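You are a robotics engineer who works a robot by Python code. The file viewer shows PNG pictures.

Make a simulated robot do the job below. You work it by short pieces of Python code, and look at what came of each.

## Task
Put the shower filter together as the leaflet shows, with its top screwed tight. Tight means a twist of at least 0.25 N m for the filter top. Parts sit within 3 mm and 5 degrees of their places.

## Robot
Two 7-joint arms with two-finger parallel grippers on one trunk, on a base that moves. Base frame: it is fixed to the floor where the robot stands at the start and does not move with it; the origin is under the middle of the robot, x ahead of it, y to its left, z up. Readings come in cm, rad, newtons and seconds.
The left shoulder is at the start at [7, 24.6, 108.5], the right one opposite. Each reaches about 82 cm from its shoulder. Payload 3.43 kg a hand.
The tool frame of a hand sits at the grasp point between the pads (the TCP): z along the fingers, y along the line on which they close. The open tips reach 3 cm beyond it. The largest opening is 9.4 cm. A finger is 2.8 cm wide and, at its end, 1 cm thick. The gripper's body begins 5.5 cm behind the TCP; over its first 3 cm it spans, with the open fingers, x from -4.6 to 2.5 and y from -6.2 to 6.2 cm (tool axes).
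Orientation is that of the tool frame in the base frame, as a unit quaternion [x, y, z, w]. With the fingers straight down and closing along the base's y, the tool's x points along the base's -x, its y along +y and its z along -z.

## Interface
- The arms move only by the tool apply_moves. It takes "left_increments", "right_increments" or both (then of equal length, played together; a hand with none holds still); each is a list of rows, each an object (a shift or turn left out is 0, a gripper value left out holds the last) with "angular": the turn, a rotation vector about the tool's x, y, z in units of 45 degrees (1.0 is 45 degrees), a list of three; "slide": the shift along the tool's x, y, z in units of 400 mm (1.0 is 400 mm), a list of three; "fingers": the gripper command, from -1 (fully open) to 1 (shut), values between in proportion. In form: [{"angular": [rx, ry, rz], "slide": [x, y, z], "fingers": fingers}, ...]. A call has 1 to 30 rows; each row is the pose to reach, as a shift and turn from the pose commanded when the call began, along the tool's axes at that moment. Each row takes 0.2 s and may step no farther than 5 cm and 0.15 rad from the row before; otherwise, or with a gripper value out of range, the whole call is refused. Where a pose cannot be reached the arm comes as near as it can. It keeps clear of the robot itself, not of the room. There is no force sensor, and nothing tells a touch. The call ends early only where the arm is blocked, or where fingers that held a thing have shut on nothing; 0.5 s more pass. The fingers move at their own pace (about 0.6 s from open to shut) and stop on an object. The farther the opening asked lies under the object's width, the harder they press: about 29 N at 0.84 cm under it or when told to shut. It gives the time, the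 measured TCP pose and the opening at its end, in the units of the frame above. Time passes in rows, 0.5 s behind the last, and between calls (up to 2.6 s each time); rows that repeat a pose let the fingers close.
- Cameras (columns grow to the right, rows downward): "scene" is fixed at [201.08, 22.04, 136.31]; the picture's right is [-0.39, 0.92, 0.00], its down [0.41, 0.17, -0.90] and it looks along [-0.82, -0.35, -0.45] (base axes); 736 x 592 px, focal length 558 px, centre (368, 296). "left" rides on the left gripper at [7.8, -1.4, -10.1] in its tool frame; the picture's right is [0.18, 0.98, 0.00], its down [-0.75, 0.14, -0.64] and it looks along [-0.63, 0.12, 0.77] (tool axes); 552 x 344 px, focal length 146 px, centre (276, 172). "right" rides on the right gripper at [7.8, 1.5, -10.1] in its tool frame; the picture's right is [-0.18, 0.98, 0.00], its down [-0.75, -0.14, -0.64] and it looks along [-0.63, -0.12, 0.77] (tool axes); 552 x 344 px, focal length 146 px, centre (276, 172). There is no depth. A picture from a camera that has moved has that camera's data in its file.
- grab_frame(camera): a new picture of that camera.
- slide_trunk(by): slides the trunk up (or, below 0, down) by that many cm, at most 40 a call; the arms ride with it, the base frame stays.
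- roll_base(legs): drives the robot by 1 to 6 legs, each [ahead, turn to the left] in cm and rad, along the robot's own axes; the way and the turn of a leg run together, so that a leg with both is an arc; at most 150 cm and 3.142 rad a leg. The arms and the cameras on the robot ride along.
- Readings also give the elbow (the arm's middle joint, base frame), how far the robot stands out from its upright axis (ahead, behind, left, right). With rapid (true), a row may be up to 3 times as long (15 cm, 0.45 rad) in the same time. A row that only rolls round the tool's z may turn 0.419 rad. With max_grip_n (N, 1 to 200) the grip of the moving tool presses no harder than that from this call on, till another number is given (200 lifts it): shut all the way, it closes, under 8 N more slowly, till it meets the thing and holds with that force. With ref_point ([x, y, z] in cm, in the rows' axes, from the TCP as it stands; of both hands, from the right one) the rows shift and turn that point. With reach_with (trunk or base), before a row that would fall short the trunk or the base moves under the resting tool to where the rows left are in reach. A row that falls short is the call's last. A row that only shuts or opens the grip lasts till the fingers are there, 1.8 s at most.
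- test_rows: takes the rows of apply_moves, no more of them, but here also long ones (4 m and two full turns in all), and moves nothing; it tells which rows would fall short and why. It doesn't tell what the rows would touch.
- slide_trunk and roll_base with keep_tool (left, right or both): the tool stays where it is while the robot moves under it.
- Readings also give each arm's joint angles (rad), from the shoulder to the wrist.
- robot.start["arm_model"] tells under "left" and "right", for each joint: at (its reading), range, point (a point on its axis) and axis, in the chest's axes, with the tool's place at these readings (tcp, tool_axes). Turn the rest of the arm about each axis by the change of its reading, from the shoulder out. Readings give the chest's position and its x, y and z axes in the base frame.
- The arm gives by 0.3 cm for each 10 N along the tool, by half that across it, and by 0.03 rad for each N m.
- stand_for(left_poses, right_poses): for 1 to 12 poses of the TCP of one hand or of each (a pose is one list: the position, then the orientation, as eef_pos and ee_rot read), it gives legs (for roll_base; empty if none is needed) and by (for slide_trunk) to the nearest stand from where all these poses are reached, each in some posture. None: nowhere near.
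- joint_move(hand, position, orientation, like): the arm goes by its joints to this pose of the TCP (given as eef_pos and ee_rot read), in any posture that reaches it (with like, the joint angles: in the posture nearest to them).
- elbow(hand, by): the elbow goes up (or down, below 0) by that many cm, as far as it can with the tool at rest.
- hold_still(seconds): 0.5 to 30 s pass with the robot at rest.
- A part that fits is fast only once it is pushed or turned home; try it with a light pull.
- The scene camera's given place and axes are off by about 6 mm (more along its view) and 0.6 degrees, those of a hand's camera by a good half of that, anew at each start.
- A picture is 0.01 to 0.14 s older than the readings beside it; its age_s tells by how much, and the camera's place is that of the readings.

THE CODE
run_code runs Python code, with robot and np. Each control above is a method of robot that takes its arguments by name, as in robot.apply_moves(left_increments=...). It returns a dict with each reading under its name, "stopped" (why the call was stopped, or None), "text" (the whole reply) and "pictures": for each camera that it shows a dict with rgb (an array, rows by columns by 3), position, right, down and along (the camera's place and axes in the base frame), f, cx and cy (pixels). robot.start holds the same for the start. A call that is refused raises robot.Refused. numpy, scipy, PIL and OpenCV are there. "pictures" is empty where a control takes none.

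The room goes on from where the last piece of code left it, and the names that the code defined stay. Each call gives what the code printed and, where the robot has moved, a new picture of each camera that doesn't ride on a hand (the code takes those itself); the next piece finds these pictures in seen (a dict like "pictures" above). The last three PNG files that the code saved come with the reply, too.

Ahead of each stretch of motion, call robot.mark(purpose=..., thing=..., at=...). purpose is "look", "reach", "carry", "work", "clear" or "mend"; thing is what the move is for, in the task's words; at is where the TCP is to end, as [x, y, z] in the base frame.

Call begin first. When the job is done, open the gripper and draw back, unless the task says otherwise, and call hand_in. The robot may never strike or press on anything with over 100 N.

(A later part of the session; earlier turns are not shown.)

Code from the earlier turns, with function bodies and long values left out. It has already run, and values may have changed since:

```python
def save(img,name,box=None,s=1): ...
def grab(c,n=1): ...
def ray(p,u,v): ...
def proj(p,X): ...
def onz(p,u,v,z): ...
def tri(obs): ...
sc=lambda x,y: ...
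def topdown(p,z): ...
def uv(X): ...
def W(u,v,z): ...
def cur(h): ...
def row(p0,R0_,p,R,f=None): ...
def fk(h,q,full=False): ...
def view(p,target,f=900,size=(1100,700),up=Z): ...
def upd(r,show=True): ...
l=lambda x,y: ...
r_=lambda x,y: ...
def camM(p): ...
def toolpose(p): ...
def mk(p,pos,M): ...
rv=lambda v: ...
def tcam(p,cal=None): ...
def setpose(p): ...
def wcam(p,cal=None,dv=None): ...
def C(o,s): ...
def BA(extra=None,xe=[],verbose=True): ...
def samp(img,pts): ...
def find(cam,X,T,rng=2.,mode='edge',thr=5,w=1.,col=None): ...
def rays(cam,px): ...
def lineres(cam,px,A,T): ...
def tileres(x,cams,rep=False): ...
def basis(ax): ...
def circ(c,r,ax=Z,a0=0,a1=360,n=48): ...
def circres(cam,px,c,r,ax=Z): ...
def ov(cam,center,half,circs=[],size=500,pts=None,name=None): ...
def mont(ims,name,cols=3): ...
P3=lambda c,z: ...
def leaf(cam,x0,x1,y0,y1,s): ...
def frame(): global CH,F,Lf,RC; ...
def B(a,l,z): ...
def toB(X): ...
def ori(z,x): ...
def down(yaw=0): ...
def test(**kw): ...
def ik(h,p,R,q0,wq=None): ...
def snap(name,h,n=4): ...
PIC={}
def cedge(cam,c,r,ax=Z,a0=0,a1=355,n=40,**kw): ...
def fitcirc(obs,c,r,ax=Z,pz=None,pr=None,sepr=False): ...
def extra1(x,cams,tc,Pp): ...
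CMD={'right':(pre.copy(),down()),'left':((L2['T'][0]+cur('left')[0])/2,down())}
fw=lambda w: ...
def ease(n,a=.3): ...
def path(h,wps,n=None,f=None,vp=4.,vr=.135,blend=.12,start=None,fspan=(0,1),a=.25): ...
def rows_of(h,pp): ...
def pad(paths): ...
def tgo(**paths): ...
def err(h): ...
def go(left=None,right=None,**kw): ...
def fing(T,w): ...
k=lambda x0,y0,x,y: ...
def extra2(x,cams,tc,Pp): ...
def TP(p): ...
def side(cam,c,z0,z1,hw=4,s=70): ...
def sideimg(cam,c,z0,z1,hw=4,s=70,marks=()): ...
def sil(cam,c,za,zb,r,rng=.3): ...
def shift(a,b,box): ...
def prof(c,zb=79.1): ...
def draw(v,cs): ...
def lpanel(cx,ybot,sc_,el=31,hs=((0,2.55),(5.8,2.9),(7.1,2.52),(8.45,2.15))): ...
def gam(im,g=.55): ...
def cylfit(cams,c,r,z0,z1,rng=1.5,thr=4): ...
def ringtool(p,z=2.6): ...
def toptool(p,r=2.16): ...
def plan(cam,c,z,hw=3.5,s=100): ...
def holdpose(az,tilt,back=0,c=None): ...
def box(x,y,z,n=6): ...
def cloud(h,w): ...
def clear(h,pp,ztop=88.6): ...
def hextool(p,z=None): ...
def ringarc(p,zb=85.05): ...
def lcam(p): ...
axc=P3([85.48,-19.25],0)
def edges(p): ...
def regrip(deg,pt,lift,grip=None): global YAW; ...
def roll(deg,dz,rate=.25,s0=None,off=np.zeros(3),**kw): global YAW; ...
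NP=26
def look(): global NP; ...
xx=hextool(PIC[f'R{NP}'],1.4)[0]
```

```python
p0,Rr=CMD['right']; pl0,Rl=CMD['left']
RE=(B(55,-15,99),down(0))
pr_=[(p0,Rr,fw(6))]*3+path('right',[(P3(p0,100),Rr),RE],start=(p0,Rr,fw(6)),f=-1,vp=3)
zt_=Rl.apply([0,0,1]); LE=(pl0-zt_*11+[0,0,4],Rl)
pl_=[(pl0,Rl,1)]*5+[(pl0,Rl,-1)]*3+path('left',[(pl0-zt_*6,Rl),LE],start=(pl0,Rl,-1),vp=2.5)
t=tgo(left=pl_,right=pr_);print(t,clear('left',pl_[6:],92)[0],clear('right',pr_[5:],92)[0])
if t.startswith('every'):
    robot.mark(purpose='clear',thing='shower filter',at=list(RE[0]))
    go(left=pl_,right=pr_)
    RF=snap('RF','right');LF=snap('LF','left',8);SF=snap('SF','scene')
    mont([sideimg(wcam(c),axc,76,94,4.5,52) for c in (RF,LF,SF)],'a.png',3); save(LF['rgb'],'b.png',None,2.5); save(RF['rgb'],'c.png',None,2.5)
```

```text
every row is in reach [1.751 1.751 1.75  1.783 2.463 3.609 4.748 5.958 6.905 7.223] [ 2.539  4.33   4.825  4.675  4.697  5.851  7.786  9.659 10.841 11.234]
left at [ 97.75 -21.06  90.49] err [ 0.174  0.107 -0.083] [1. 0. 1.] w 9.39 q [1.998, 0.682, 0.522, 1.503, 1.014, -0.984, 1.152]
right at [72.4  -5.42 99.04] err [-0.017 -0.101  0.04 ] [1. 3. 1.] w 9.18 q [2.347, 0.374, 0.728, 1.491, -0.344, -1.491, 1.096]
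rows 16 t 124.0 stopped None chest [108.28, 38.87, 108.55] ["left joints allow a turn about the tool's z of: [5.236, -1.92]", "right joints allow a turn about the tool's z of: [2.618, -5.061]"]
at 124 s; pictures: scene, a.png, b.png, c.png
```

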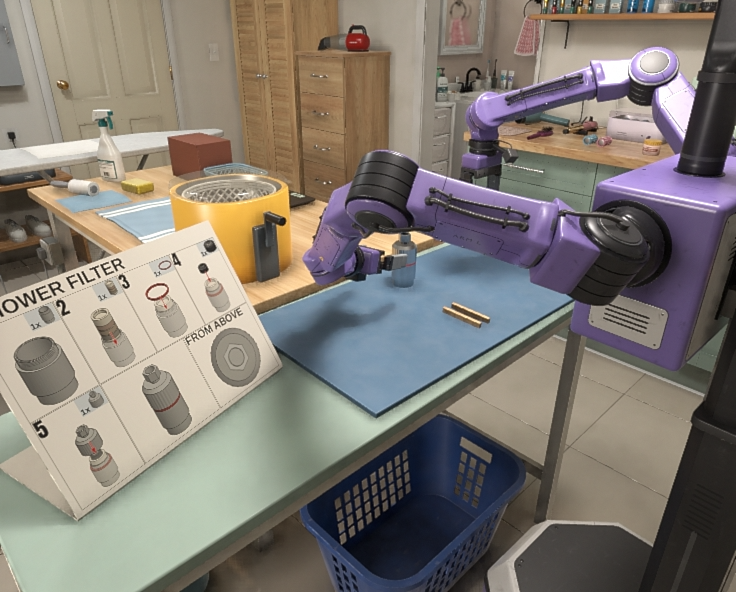

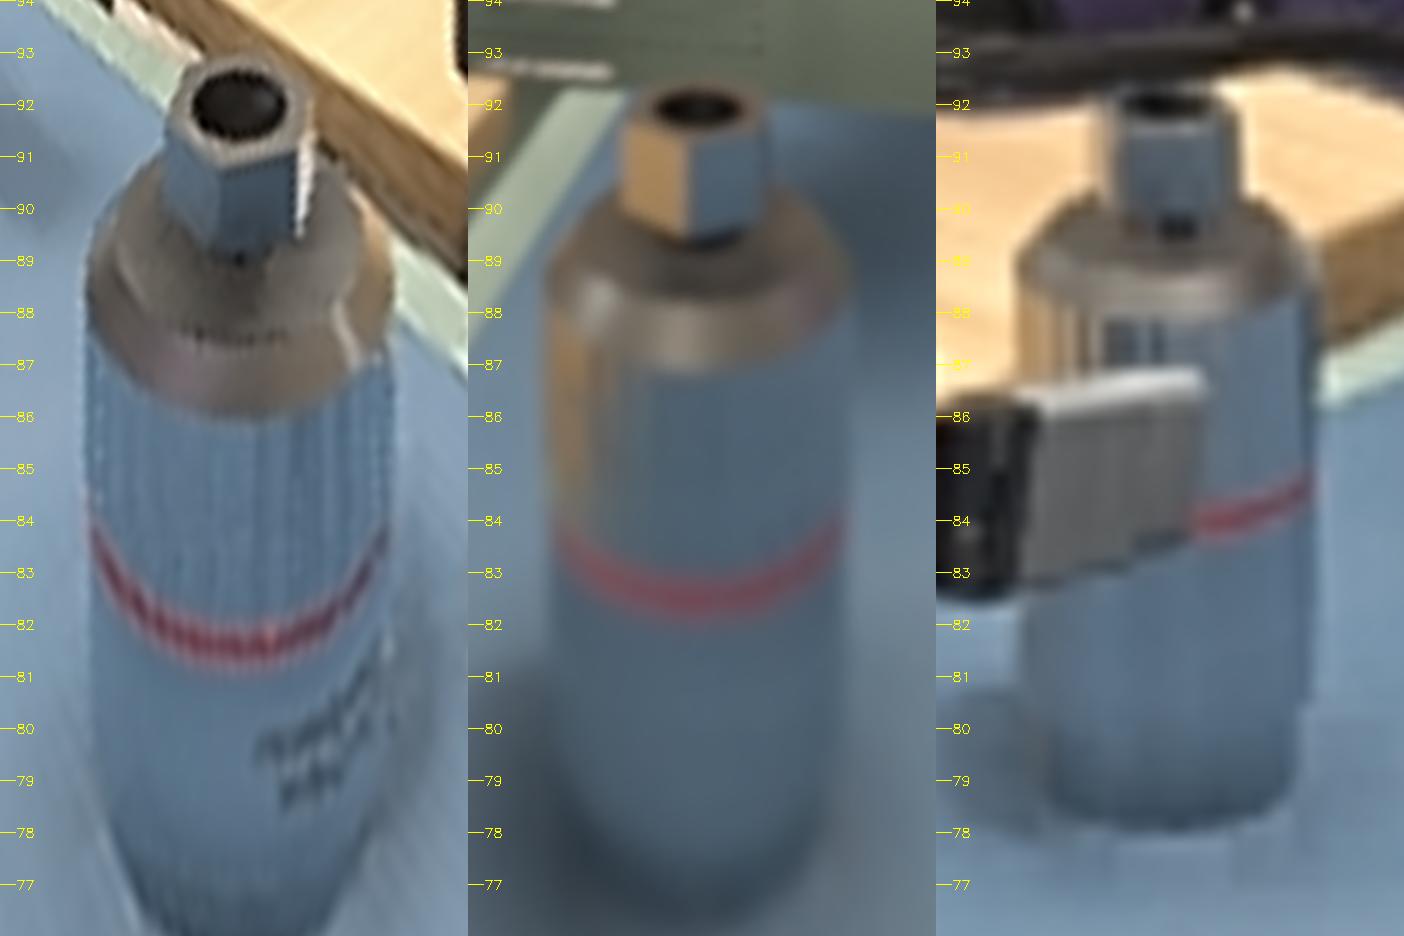

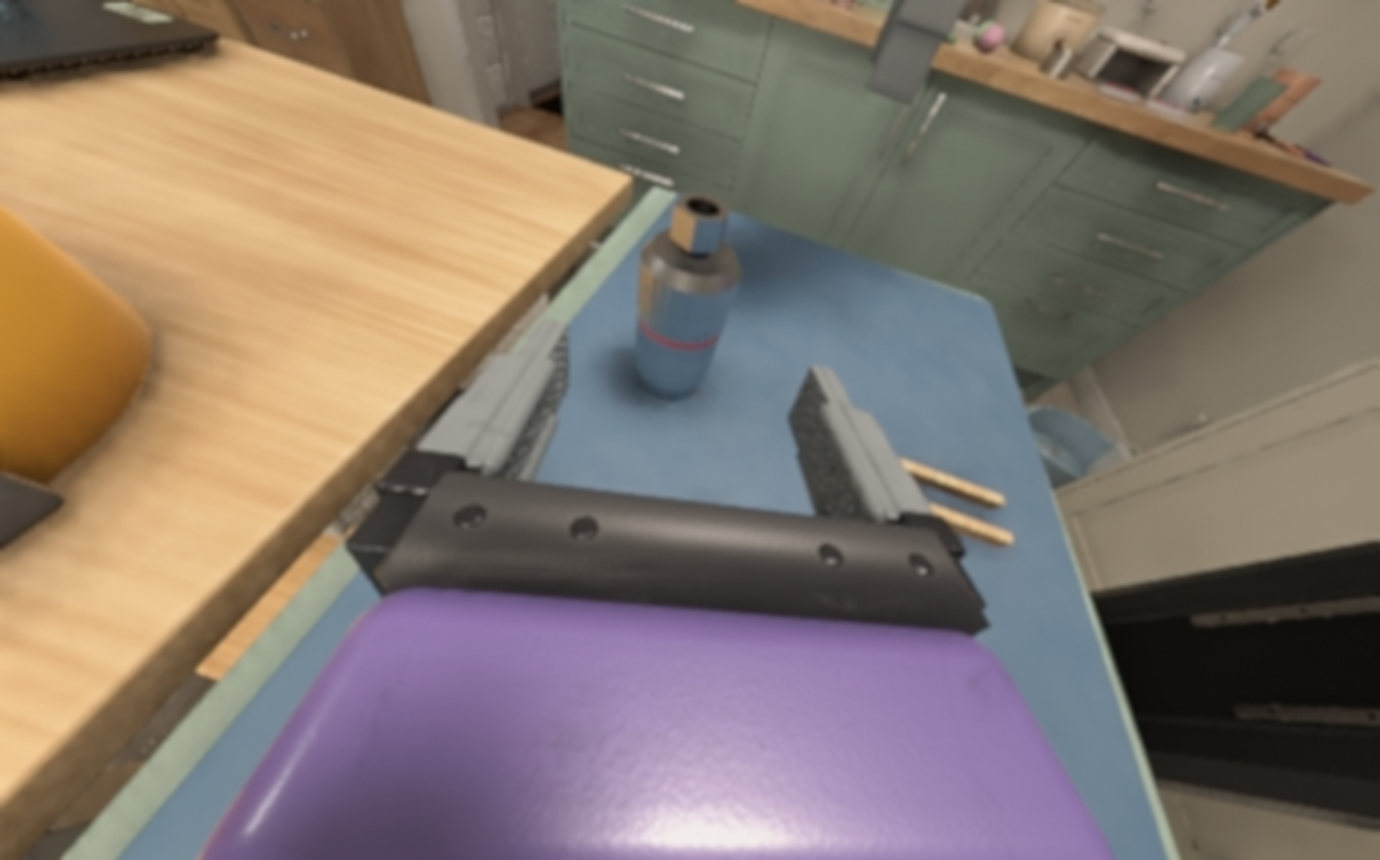

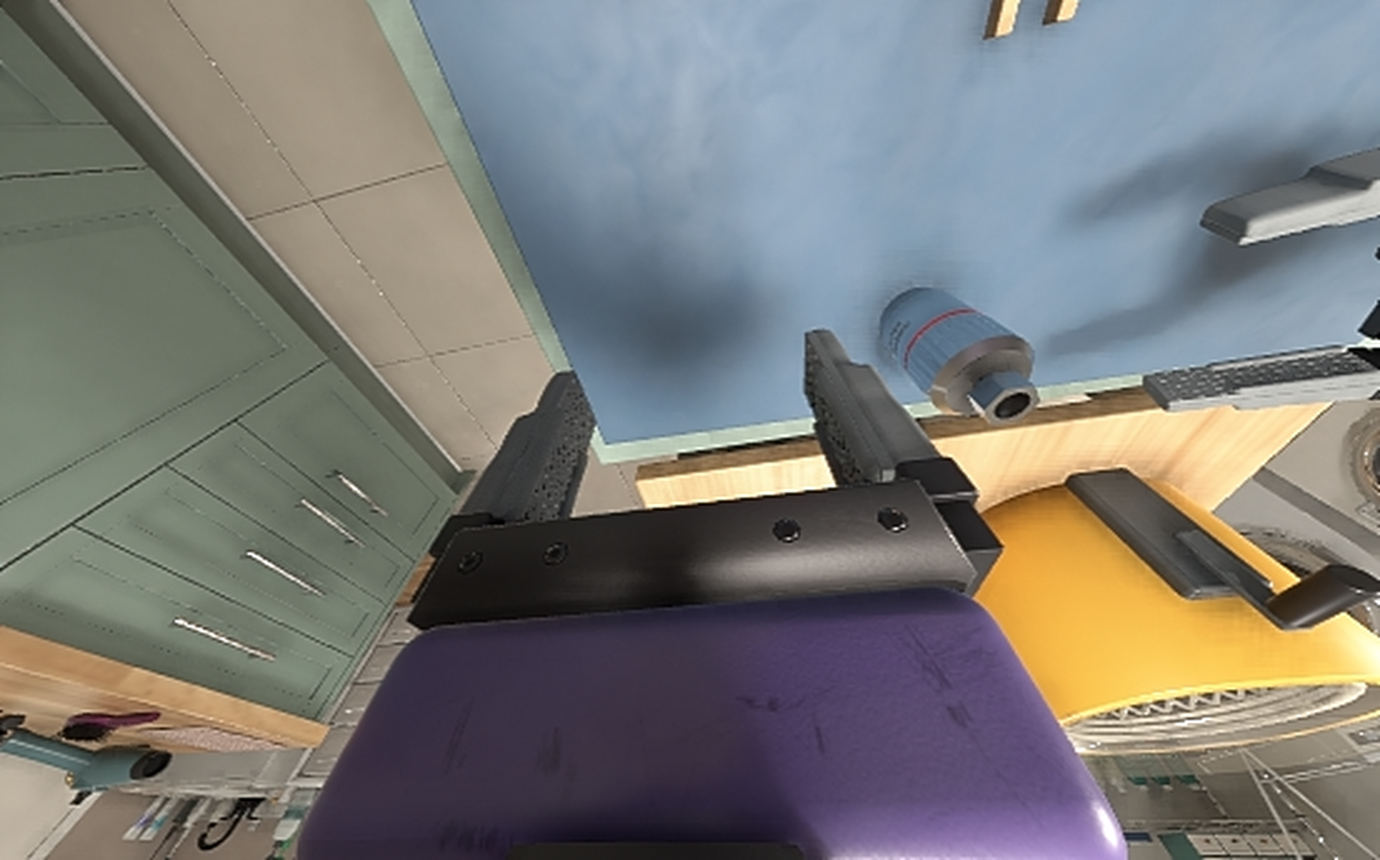

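Request:
hand_in()

```text
Handed in.
```

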